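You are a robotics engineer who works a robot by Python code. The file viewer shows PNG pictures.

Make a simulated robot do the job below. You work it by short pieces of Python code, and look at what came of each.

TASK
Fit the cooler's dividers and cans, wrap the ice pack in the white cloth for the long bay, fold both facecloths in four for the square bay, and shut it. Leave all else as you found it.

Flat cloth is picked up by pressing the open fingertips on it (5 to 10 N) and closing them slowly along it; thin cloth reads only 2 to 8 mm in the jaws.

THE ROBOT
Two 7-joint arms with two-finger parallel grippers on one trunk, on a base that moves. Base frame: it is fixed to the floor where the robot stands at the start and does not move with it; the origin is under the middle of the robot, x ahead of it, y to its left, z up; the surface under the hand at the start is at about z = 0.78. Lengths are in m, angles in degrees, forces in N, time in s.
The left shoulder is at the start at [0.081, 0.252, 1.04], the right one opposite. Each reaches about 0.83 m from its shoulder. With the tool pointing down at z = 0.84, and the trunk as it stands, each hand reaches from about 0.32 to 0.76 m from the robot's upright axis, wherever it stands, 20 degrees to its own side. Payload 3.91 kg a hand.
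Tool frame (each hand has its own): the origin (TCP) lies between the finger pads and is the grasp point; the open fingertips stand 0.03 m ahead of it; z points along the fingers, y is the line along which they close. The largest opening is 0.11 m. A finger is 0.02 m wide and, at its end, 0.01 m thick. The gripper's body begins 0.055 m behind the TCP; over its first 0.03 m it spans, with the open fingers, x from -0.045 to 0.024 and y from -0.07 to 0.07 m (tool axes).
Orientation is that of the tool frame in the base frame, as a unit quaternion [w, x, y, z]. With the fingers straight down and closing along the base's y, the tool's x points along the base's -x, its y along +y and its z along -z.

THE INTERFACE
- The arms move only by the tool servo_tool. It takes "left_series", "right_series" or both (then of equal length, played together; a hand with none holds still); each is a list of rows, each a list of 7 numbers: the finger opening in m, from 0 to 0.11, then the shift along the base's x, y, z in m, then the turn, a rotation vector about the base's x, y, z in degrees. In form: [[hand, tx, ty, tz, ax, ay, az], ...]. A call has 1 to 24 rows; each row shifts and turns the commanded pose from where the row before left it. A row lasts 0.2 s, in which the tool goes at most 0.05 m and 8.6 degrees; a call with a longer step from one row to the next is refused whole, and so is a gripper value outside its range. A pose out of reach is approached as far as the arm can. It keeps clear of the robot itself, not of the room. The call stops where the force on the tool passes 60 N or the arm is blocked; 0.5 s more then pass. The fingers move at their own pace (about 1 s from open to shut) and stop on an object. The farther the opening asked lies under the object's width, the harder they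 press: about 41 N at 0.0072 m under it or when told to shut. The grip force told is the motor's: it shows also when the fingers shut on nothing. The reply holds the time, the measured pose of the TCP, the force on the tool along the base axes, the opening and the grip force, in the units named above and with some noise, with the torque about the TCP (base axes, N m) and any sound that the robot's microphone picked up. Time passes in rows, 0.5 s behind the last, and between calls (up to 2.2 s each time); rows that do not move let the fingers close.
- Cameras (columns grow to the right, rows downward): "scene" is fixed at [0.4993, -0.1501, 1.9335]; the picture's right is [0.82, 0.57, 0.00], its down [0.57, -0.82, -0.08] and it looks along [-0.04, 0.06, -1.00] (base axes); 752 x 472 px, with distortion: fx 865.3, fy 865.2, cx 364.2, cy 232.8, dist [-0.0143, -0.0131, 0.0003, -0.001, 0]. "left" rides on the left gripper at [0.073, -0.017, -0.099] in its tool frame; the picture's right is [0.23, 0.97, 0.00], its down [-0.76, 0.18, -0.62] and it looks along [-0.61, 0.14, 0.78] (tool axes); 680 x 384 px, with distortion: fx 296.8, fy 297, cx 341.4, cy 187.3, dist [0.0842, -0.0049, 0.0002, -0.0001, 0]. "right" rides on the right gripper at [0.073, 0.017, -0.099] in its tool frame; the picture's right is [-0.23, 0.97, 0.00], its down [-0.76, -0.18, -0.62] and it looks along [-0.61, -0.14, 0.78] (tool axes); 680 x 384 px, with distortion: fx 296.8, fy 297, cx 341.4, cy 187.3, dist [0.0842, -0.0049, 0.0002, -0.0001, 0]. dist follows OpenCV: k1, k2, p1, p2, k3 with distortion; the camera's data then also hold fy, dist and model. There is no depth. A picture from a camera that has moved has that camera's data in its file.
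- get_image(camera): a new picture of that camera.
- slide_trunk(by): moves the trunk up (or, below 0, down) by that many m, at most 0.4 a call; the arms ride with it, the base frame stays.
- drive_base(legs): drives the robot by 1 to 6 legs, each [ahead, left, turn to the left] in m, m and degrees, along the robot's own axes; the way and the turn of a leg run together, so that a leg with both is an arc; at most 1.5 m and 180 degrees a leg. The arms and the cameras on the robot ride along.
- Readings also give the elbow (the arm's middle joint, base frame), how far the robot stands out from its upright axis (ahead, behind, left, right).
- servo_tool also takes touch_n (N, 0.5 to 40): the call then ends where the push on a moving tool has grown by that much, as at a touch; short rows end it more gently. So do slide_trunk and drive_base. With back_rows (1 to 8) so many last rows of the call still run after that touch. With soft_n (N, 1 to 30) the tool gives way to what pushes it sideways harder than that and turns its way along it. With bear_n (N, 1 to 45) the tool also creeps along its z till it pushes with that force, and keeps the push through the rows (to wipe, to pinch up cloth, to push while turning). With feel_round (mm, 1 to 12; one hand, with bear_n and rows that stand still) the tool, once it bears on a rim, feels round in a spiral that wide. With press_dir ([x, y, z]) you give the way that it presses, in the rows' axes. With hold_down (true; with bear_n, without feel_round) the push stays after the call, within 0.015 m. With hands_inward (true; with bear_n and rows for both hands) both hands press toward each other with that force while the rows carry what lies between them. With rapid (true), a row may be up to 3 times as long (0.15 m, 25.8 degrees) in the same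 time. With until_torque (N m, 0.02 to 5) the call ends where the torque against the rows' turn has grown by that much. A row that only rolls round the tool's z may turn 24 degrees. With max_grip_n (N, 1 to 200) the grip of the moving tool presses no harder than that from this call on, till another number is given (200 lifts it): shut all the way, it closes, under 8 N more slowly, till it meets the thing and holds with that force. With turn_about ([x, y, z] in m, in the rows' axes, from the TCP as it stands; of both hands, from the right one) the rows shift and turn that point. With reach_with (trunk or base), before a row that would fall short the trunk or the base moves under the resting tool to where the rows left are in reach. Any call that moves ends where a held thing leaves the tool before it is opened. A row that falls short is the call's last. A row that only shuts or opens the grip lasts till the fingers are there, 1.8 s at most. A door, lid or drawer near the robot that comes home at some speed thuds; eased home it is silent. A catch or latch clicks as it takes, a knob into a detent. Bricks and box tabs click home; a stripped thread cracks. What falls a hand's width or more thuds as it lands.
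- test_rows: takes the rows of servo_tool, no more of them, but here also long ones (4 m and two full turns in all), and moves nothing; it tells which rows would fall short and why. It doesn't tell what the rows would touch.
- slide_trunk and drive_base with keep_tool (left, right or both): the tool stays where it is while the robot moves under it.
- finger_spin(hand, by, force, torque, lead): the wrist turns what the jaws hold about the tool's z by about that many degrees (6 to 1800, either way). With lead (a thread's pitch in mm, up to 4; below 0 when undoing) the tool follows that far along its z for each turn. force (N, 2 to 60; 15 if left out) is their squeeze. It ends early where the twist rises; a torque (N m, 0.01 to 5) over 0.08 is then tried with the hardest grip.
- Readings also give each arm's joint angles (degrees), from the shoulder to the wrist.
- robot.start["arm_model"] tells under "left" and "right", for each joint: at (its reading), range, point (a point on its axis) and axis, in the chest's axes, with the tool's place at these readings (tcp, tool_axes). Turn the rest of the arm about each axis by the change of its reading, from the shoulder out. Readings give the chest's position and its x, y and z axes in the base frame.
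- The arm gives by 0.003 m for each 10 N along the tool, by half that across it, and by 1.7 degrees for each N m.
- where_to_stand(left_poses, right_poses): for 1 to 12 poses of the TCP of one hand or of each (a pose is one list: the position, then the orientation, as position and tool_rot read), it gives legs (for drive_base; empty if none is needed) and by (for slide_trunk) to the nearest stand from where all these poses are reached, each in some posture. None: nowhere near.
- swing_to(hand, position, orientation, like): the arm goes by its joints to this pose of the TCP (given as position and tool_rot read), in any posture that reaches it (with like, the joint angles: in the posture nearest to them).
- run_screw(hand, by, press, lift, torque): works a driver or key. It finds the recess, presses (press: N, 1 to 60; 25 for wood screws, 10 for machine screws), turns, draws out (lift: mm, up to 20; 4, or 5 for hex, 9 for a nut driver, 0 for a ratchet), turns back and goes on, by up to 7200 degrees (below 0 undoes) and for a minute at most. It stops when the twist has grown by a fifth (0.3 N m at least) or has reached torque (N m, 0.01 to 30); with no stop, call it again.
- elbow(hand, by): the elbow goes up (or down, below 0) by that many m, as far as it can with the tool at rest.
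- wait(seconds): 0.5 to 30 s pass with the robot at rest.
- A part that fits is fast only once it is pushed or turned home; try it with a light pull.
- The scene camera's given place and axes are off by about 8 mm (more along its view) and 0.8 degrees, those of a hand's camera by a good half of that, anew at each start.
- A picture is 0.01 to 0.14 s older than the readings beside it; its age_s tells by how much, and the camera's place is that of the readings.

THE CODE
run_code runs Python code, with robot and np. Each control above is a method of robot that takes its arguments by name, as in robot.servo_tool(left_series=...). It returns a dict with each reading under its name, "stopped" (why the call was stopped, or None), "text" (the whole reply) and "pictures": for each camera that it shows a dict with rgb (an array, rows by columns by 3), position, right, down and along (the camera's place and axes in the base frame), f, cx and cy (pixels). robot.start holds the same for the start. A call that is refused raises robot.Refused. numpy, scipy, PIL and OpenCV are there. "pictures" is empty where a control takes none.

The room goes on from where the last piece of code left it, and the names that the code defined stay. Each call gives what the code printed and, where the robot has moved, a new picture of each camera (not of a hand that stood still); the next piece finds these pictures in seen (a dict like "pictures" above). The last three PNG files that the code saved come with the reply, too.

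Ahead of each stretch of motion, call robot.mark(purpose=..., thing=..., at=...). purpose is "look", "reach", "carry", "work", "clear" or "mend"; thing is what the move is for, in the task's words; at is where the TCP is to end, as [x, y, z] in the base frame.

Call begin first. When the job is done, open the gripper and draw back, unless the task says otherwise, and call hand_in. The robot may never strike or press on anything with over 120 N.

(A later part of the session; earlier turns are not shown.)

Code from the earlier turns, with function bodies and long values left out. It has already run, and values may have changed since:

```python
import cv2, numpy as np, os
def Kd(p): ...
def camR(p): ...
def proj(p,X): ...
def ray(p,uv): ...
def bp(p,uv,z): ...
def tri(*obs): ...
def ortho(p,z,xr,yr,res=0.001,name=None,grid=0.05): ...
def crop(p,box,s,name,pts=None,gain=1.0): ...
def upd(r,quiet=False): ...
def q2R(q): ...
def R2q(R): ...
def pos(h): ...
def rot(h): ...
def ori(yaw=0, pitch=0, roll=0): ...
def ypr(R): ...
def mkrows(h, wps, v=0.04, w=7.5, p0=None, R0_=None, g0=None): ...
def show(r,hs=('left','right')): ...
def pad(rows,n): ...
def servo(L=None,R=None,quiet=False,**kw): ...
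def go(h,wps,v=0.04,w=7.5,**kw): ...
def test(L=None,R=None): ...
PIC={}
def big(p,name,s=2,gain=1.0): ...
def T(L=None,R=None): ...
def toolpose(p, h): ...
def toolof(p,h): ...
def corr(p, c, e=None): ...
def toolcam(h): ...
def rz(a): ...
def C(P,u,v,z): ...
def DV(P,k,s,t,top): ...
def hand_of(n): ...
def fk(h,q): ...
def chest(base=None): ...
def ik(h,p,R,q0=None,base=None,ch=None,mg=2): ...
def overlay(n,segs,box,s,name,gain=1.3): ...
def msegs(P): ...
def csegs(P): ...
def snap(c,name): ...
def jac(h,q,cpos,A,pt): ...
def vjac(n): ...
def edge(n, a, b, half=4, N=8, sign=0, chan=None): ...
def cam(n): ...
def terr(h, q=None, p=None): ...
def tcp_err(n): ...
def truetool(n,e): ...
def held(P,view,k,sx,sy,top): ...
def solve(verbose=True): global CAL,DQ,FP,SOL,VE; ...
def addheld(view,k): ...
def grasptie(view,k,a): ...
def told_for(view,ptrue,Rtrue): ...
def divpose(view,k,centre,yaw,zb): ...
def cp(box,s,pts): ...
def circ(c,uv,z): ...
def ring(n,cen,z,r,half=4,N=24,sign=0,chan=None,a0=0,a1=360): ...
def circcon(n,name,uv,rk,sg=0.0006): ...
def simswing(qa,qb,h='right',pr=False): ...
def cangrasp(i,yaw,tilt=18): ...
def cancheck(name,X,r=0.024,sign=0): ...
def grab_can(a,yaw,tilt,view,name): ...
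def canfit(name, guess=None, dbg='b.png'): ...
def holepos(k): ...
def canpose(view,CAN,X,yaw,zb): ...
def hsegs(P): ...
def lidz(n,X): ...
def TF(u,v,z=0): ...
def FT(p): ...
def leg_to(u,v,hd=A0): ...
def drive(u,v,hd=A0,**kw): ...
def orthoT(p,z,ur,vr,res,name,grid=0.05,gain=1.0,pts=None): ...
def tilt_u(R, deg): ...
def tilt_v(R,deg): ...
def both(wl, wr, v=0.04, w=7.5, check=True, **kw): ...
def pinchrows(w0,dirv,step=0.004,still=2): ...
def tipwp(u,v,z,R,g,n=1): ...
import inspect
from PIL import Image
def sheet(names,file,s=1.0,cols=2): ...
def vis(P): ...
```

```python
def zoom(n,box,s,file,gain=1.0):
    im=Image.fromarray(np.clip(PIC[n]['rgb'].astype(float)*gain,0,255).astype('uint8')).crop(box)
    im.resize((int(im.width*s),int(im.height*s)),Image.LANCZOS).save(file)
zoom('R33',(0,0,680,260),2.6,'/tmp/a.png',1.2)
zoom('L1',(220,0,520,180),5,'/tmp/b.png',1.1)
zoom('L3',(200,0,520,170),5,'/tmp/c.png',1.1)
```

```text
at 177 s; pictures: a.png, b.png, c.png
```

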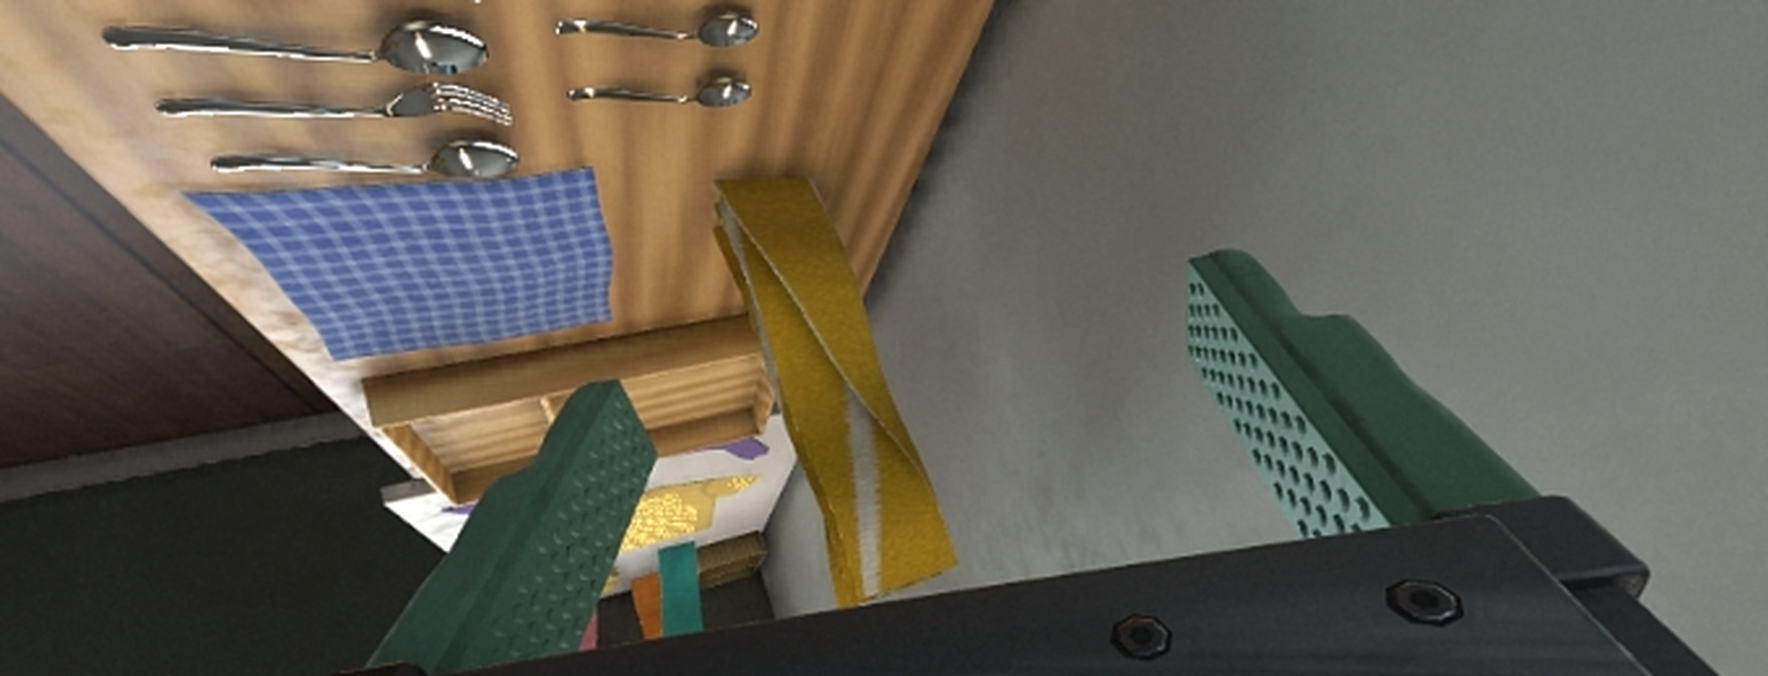

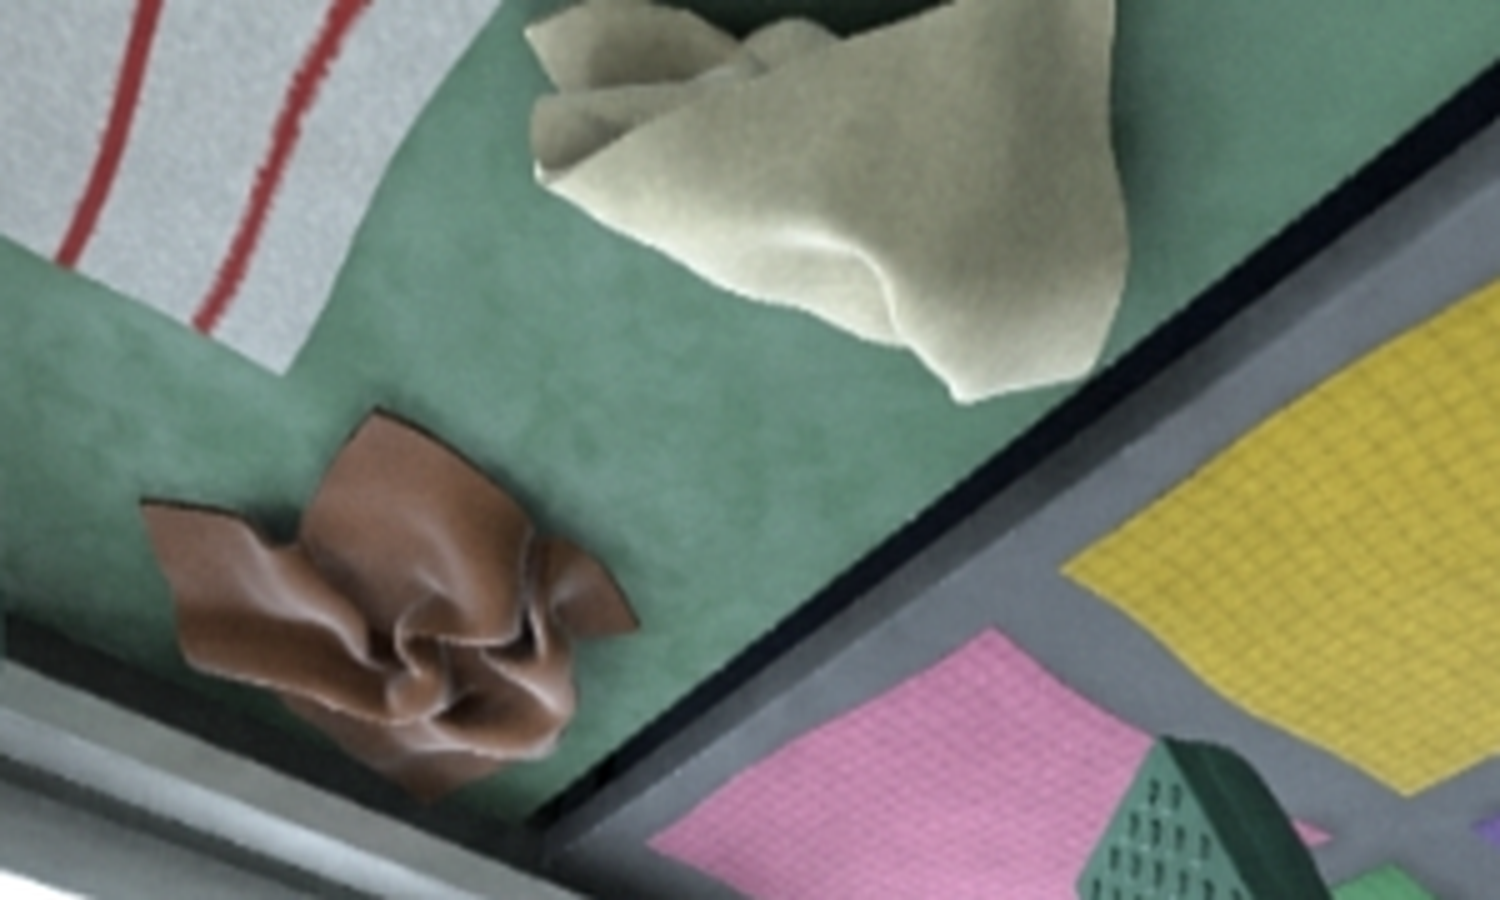

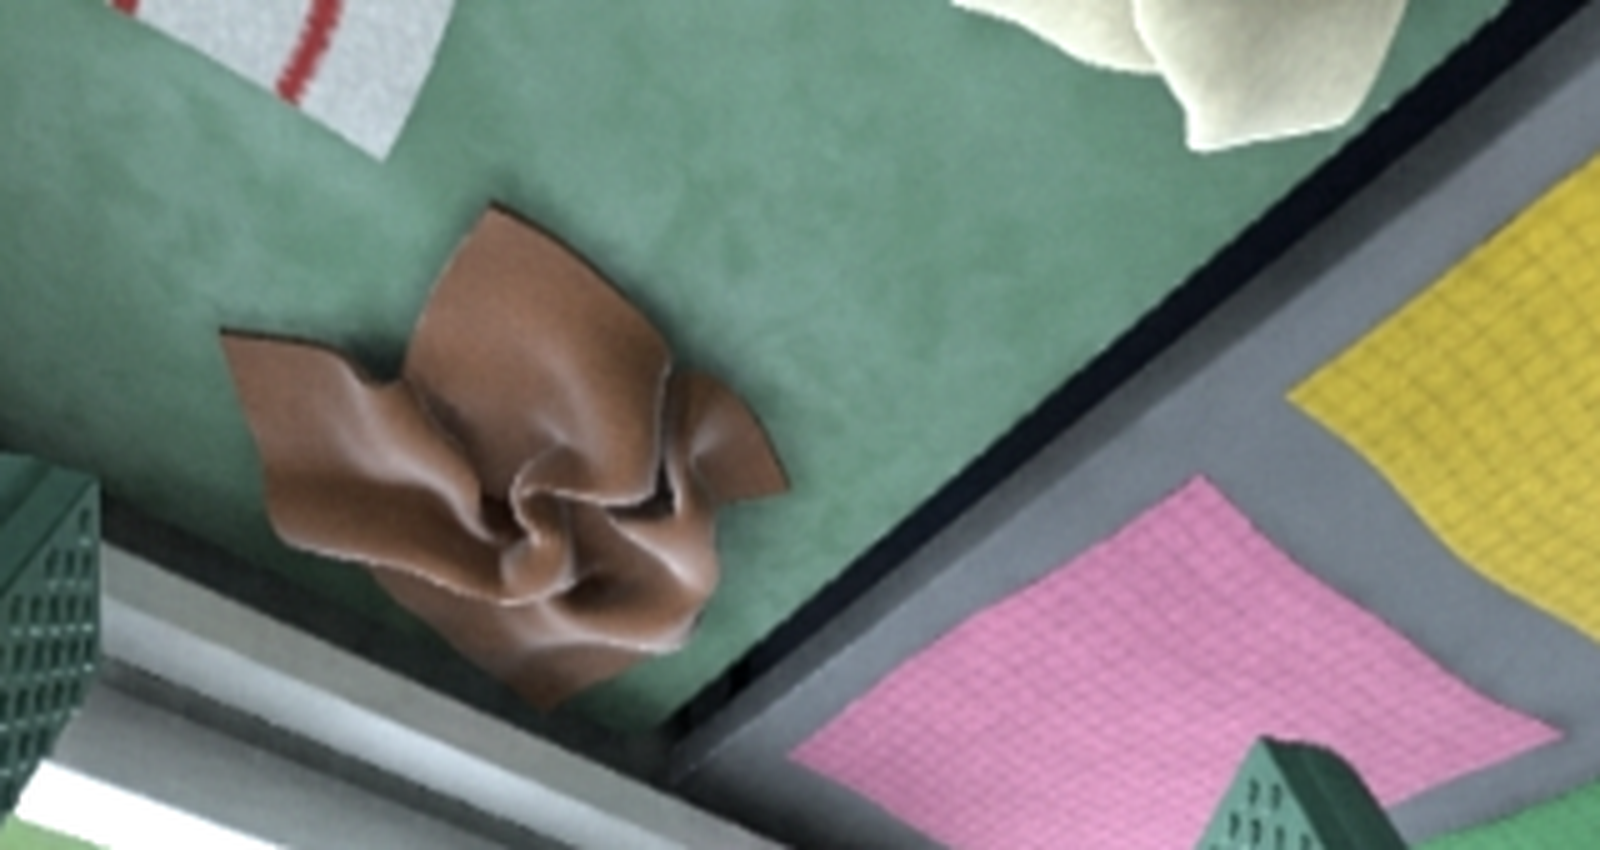

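```python
for n in PIC:
    if n[0]!='S':
        p=PIC[n]; a=np.array(p['along'])
        print(n,np.round(p['position'],2),'az %.0f el %.0f'%(np.degrees(np.arctan2(a[1],a[0])),np.degrees(np.arcsin(a[2]))),end=' | ')
names=[n for n in PIC if n[0]=='R']
sheet(['R%d'%i for i in range(4,20)],'/tmp/a.png',0.7,4)
sheet(['R%d'%i for i in range(20,36)],'/tmp/b.png',0.7,4)
sheet(['R36','R37','R38','R42','R43','R44','R45','R46','R47','L42','L43','L44','L45','L46','L47','R2'],'/tmp/c.png',0.7,4)
```

```text
L1 [0.37 0.32 1.25] az 24 el -27 | R1 [ 0.35 -0.31  1.26] az -9 el -27 | R2 [ 0.45 -0.27  1.19] az -83 el -36 | R0 [ 0.35 -0.29  1.07] az -13 el -52 | L0 [0.41 0.07 1.04] az 13 el -51 | R3 [ 0.54 -0.25  1.18] az -83 el -36 | L3 [0.46 0.34 1.25] az 24 el -27 | R4 [ 0.47 -0.28  1.04] az -109 el -52 | L4 [0.57 0.5  1.24] az 77 el -31 | R5 [ 0.48 -0.28  0.97] az -110 el -51 | R6 [ 0.47 -0.28  0.97] az -110 el -51 | R7 [ 0.48 -0.28  1.13] az -110 el -51 | R8 [ 0.61 -0.32  1.13] az -20 el -51 | R9 [ 0.62 -0.27  1.11] az -19 el -51 | R10 [ 0.62 -0.27  0.98] az -19 el -51 | R11 [ 0.62 -0.27  1.07] az -19 el -51 | R12 [ 0.41 -0.31  1.03] az -110 el -52 | R13 [ 0.4  -0.31  0.98] az -109 el -51 | R14 [ 0.72 -0.34  1.13] az -109 el -51 | R15 [ 0.77 -0.36  1.11] az -110 el -51 | R16 [ 0.78 -0.36  0.98] az -110 el -51 | R17 [ 0.61 -0.32  1.1 ] az -73 el -45 | R18 [ 0.52 -0.    1.  ] az -0 el -34 | R19 [0.54 0.   0.94] az 1 el -34 | R20 [ 0.69 -0.45  1.08] az -30 el -34 | R21 [ 0.7  -0.45  0.98] az -30 el -34 | R22 [ 0.7  -0.45  0.96] az -30 el -34 | R23 [ 0.7  -0.45  0.96] az -30 el -34 | R24 [ 0.65 -0.44  1.06] az -25 el -36 | R25 [0.44 0.04 1.  ] az 25 el -34 | R26 [0.46 0.05 0.94] az 26 el -34 | R27 [ 0.71 -0.38  0.98] az -30 el -34 | R28 [ 0.66 -0.35  1.06] az -24 el -37 | R29 [0.39 0.06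 1.03] az 32 el -52 | R30 [0.38 0.03 0.95] az 40 el -40 | R31 [ 0.72 -0.31  0.99] az -27 el -40 | R32 [ 0.66 -0.29  1.08] az -31 el -42 | R33 [ 0.57 -0.5   1.25] az -76 el -10 | L33 [0.52 0.68 1.17] az 108 el -10 | R34 [ 0.26 -0.77  1.18] az -155 el -3 | R35 [ 0.41 -0.31  1.11] az 23 el -47 | R36 [ 0.41 -0.14  0.98] az 59 el -52 | R37 [ 0.41 -0.14  0.92] az 59 el -51 | R38 [ 0.45 -0.11  1.  ] az 67 el -52 | L39 [0.63 0.92 1.17] az 101 el -10 | L40 [0.63 0.87 1.18] az 87 el -21 | R41 [0.43 0.12 0.96] az 70 el -52 | L42 [0.47 0.44 0.96] az -83 el -51 | R42 [0.43 0.12 0.96] az 70 el -52 | L43 [0.49 0.44 0.91] az -84 el -51 | R43 [0.45 0.12 0.91] az 71 el -52 | L44 [0.74 0.41 0.95] az -126 el -46 | R44 [0.69 0.09 0.95] az 112 el -46 | L45 [0.79 0.4  0.96] az -84 el -51 | R45 [0.75 0.08 0.96] az 70 el -51 | L46 [0.78 0.4  0.91] az -82 el -51 | R46 [0.75 0.09 0.91] az 70 el -51 | L47 [0.54 0.43 0.93] az -57 el -38 | R47 [0.5  0.12 0.92] az 43 el -38 | L48 [0.52 0.61 1.17] az -30 el -4 | R48 [0.6  0.18 0.99] az 70 el -51 | R49 [0.61 0.19 0.92] az 70 el -51 | R50 [0.61 0.17 1.01] az 70 el -52 | R51 [ 0.64 -0.19  1.1 ] az -19 el -52 | L51 [0.52 0.61 1.17] az -30 el -4 | R52 [ 0.59 -0.19  1.13] az -20 el -51 | L60 [0.52 0.61 1.17] az -30 el -4 | R60 [ 0.59 -0.19  1.13] az -20 el -51 |
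at 177 s; pictures: a.png, b.png, c.png
```

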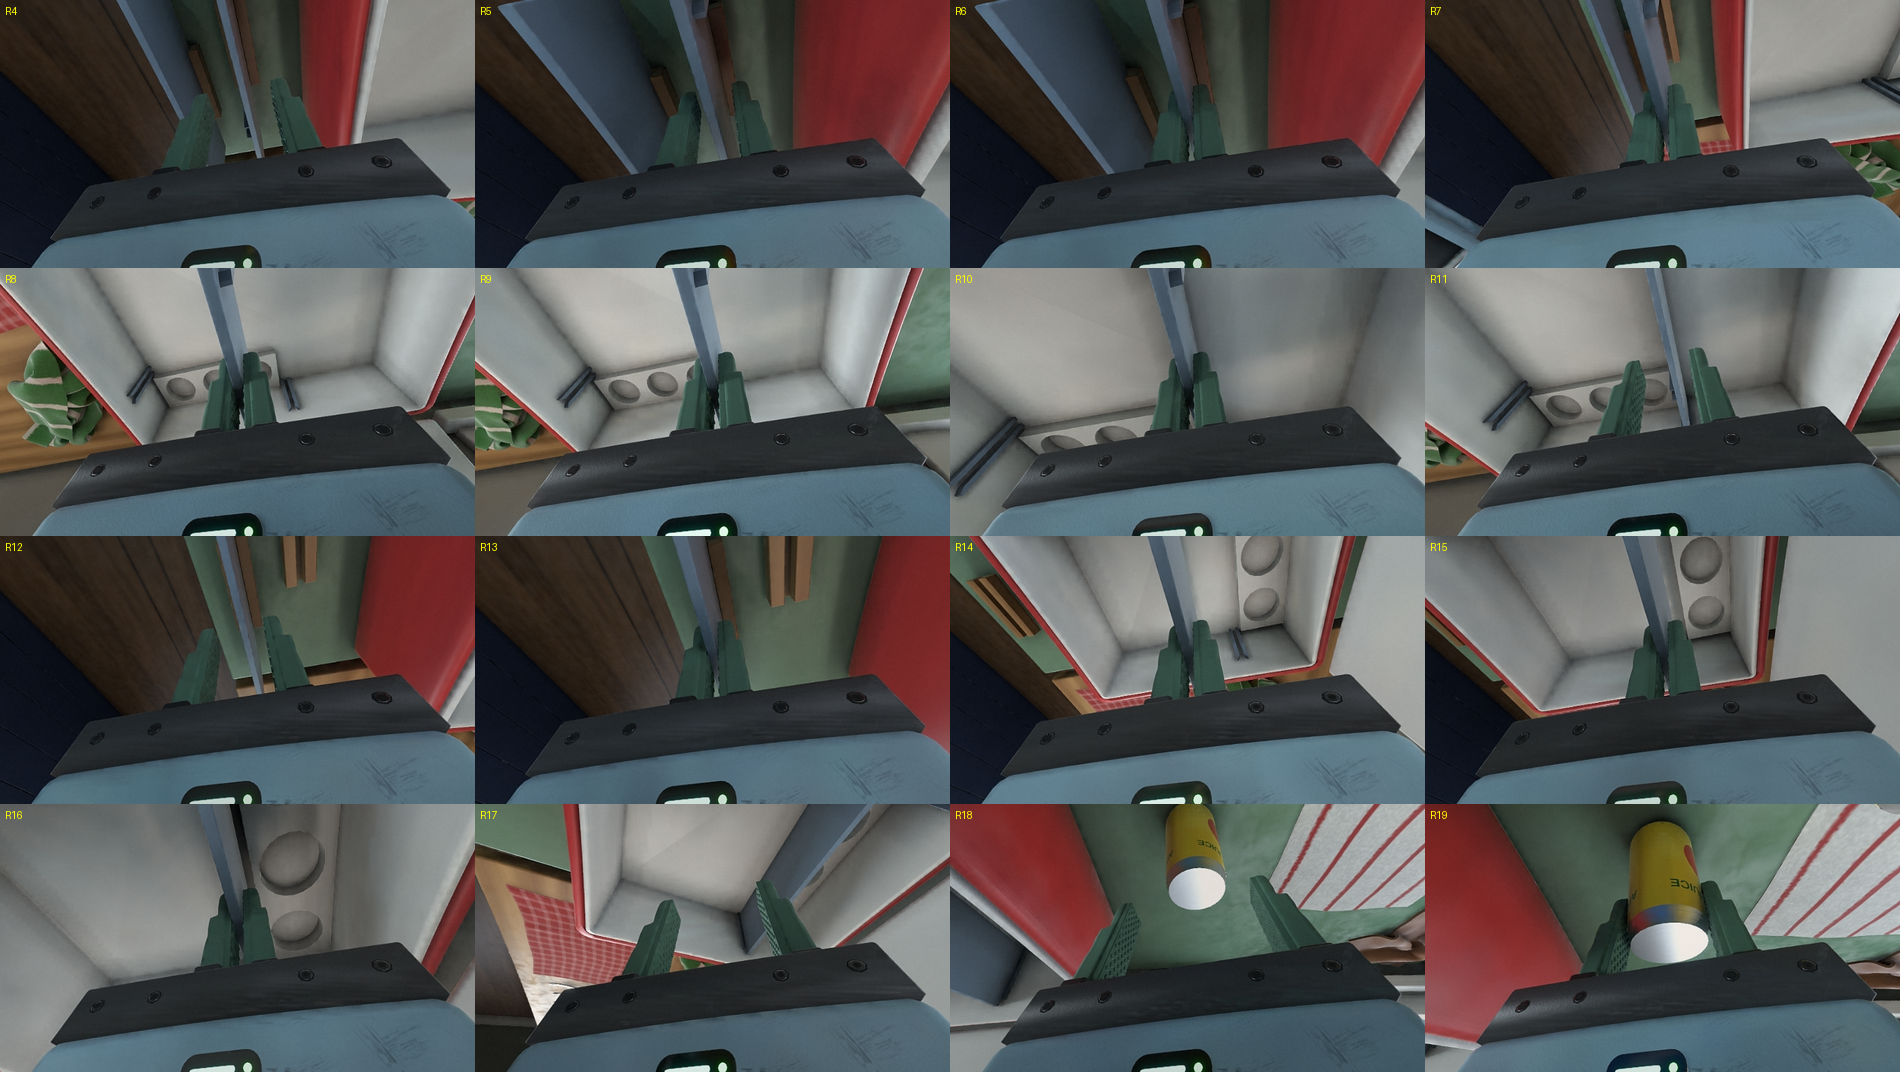

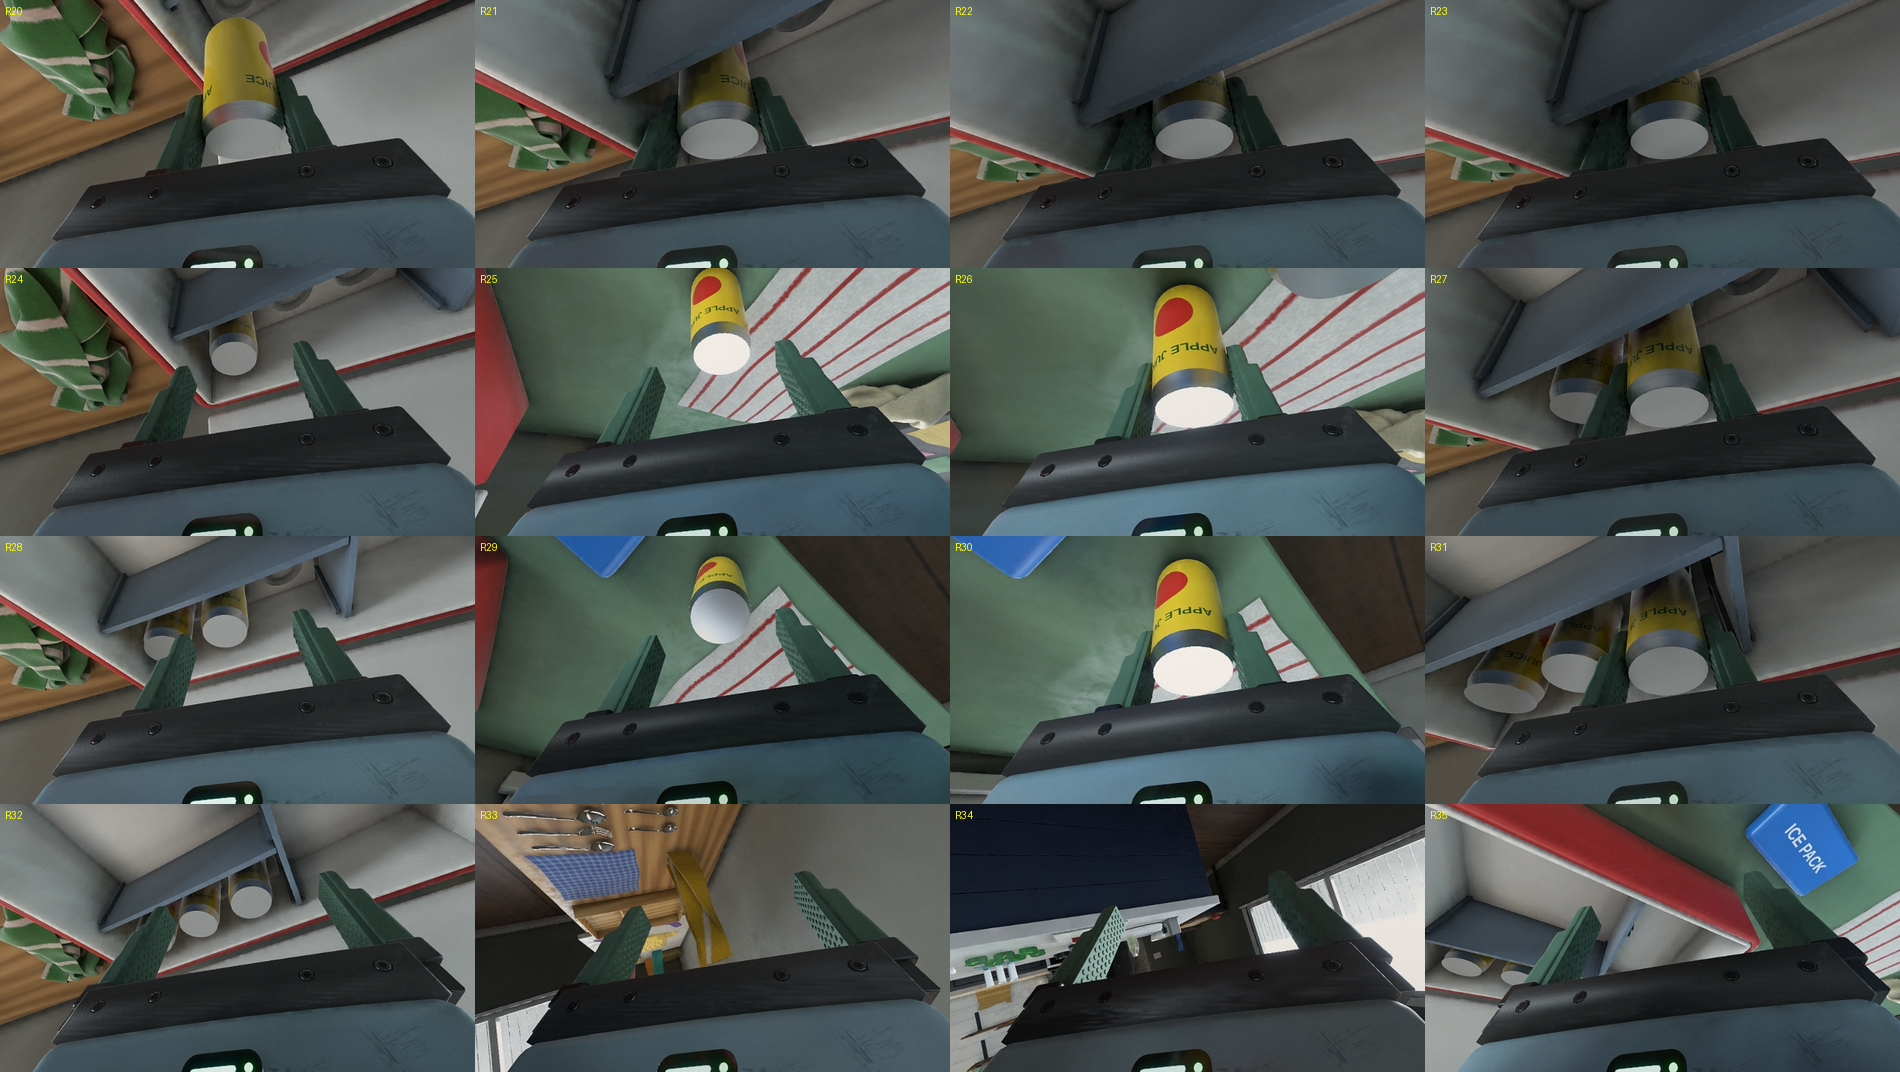

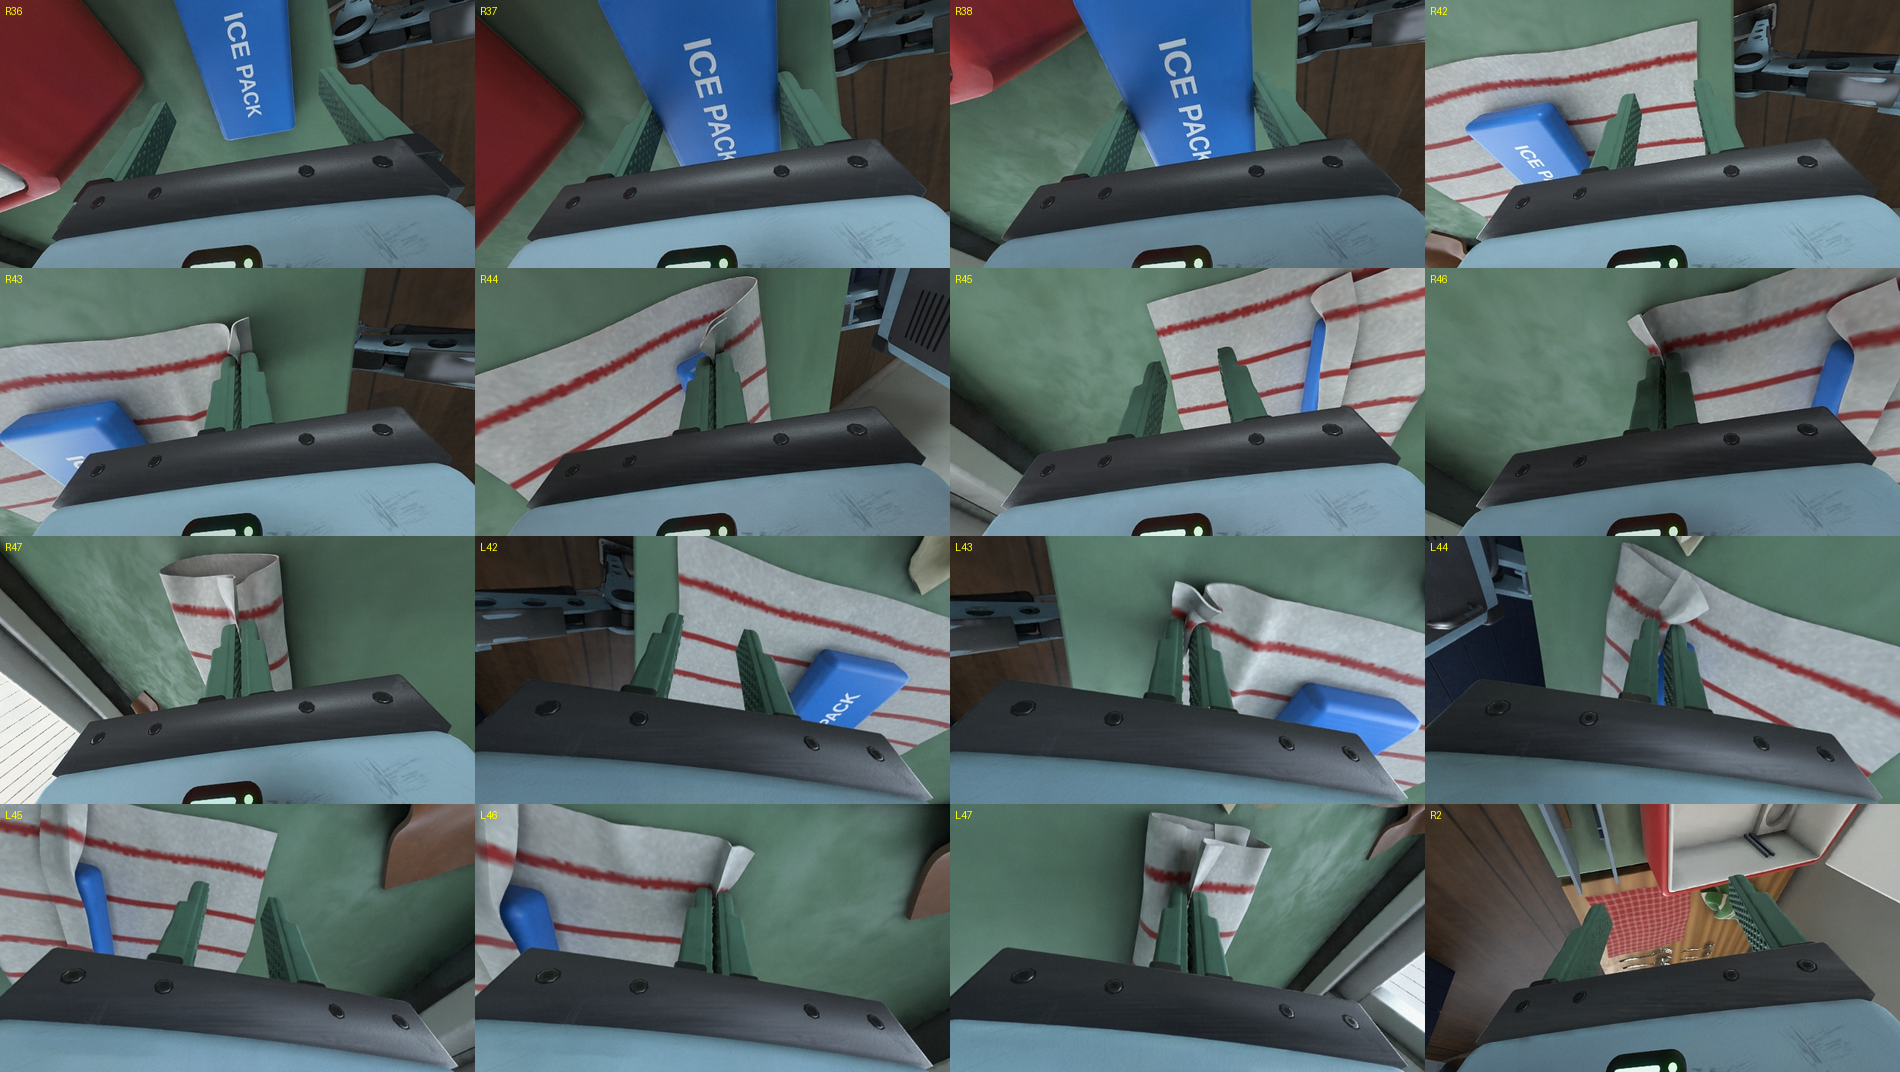

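```python
def zoomr(n,box,s,file,gamma=0.6,rot=180):
    a=(255*(PIC[n]['rgb']/255.0)**gamma).astype('uint8')
    im=Image.fromarray(a).crop(box).rotate(rot)
    im.resize((int(im.width*s),int(im.height*s)),Image.LANCZOS).save(file)
zoomr('R34',(0,0,680,384),2.6,'/tmp/a.png')
zoomr('R33',(100,140,340,260),7,'/tmp/b.png',0.9)
A=[Image.fromarray(PIC['L42']['rgb']).crop((560,0,680,120)),Image.fromarray(PIC['L45']['rgb']).crop((540,0,680,140)),Image.fromarray(PIC['R26']['rgb']).crop((540,140,680,280)),Image.fromarray(PIC['R25']['rgb']).crop((520,130,680,290))]
S=Image.new('RGB',(1600,1600))
for k,a in enumerate(A): S.paste(a.resize((800,800),Image.LANCZOS),((k%2)*800,(k//2)*800))
S.save('/tmp/c.png')
```

```text
at 177 s; pictures: a.png, b.png, c.png
```

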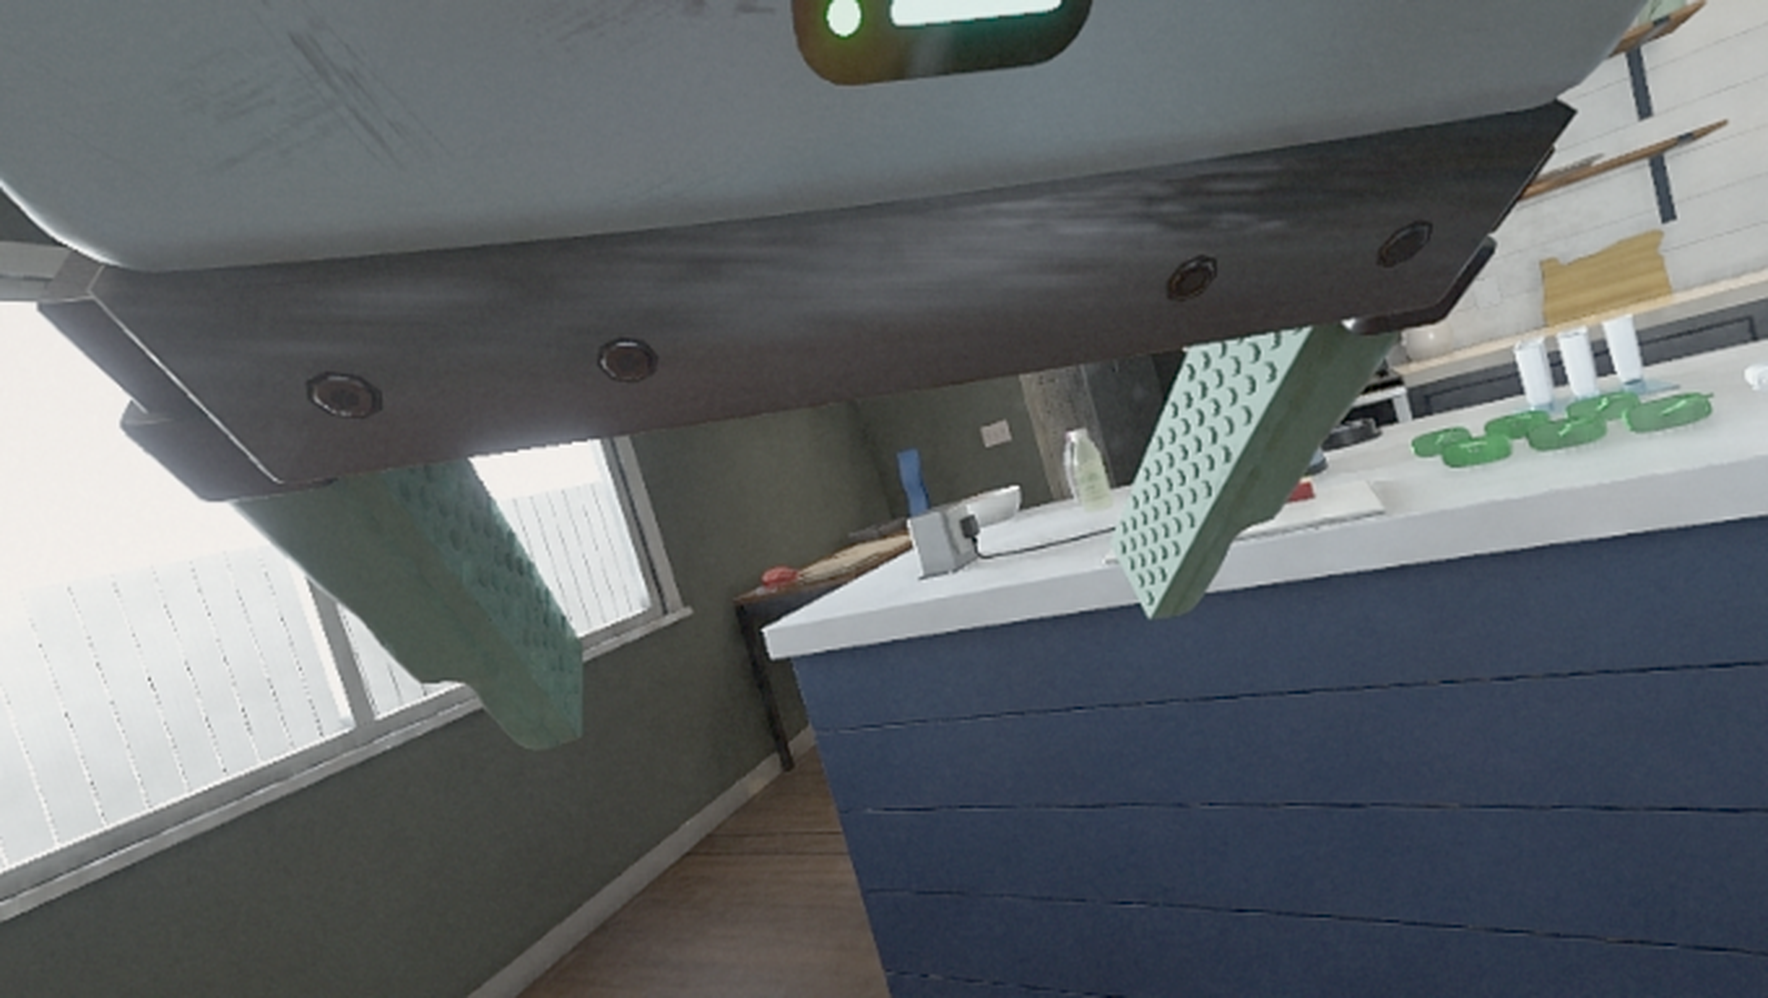

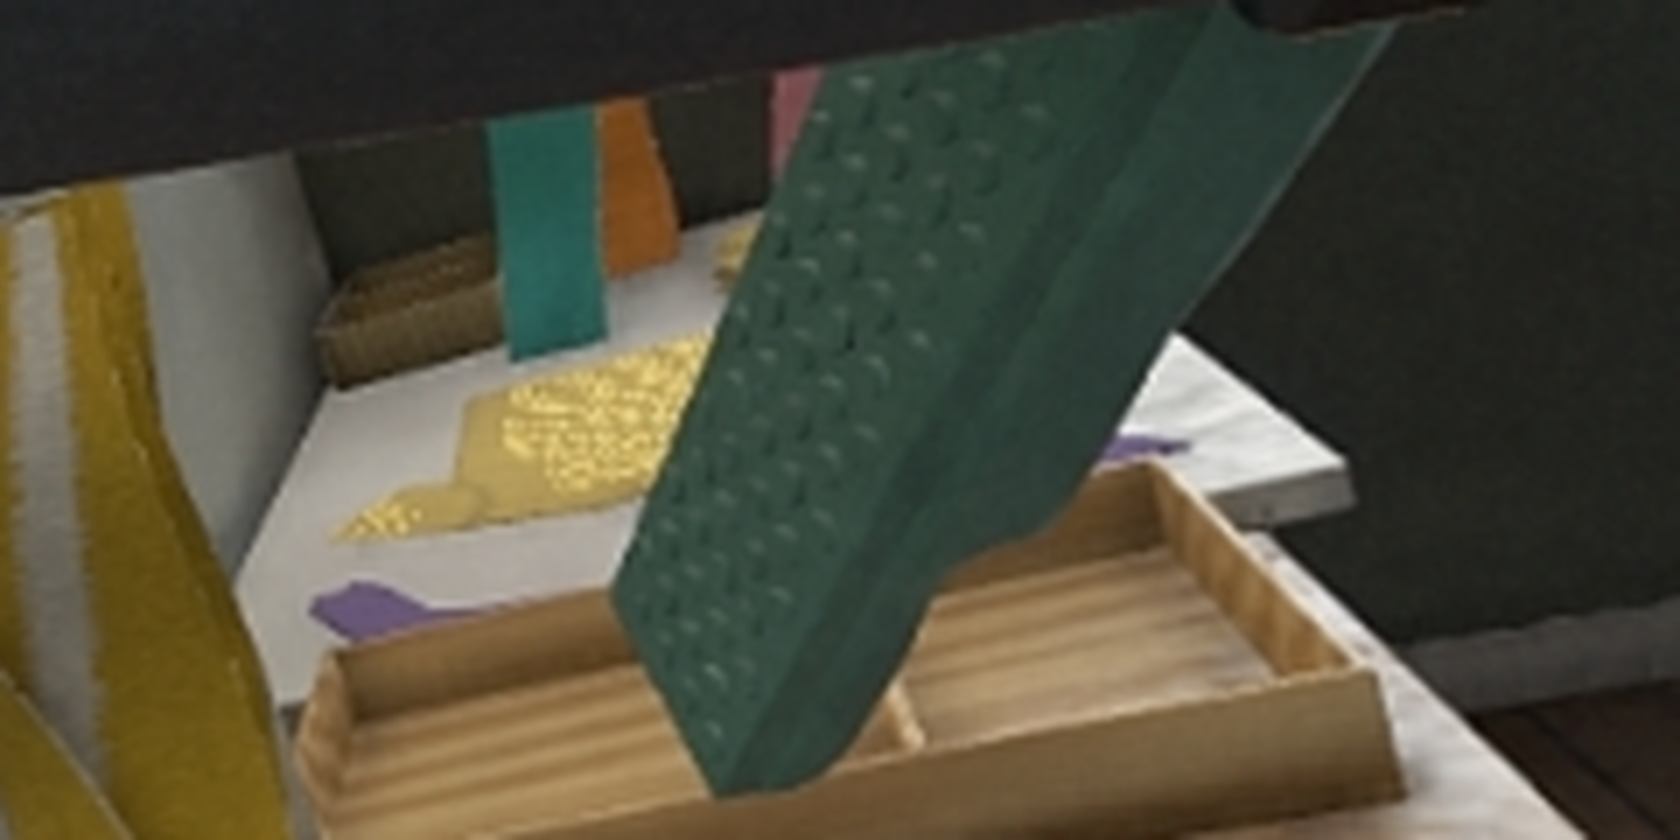

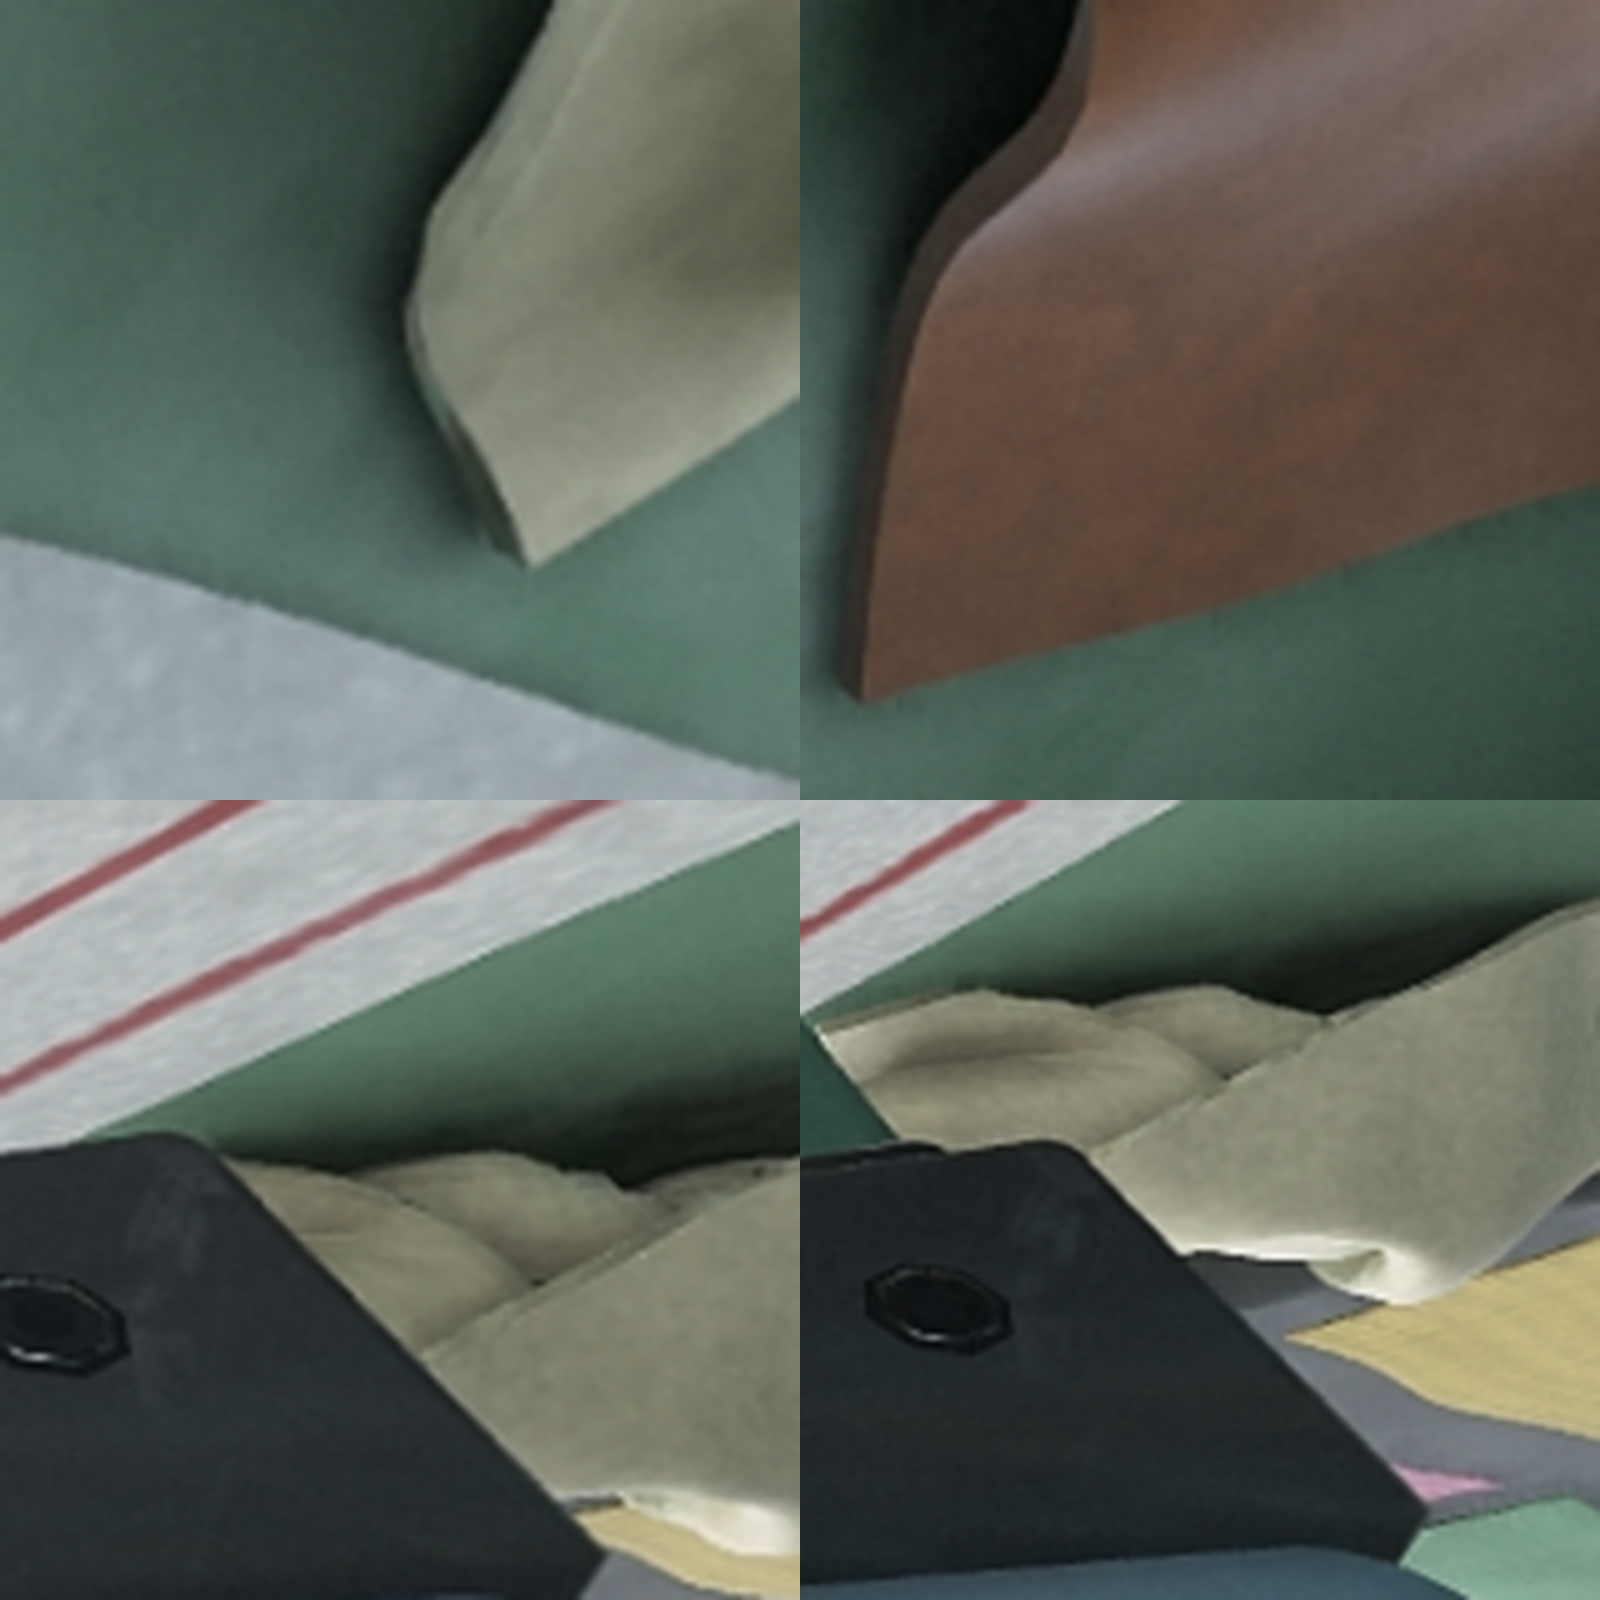

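```python
help(orthoT)
orthoT(cam('L4'),0.781,(0.35,1.05),(0.70,1.75),0.0008,'/tmp/a.png')
orthoT(cam('L40'),0.781,(0.35,1.05),(1.05,2.0),0.0008,'/tmp/b.png')
zoomr('L40',(150,0,520,220),4.5,'/tmp/c.png',0.8)
```

```text
Help on function orthoT:

orthoT(p, z, ur, vr, res, name, grid=0.05, gain=1.0, pts=None)
at 177 s; pictures: a.png, b.png, c.png
```

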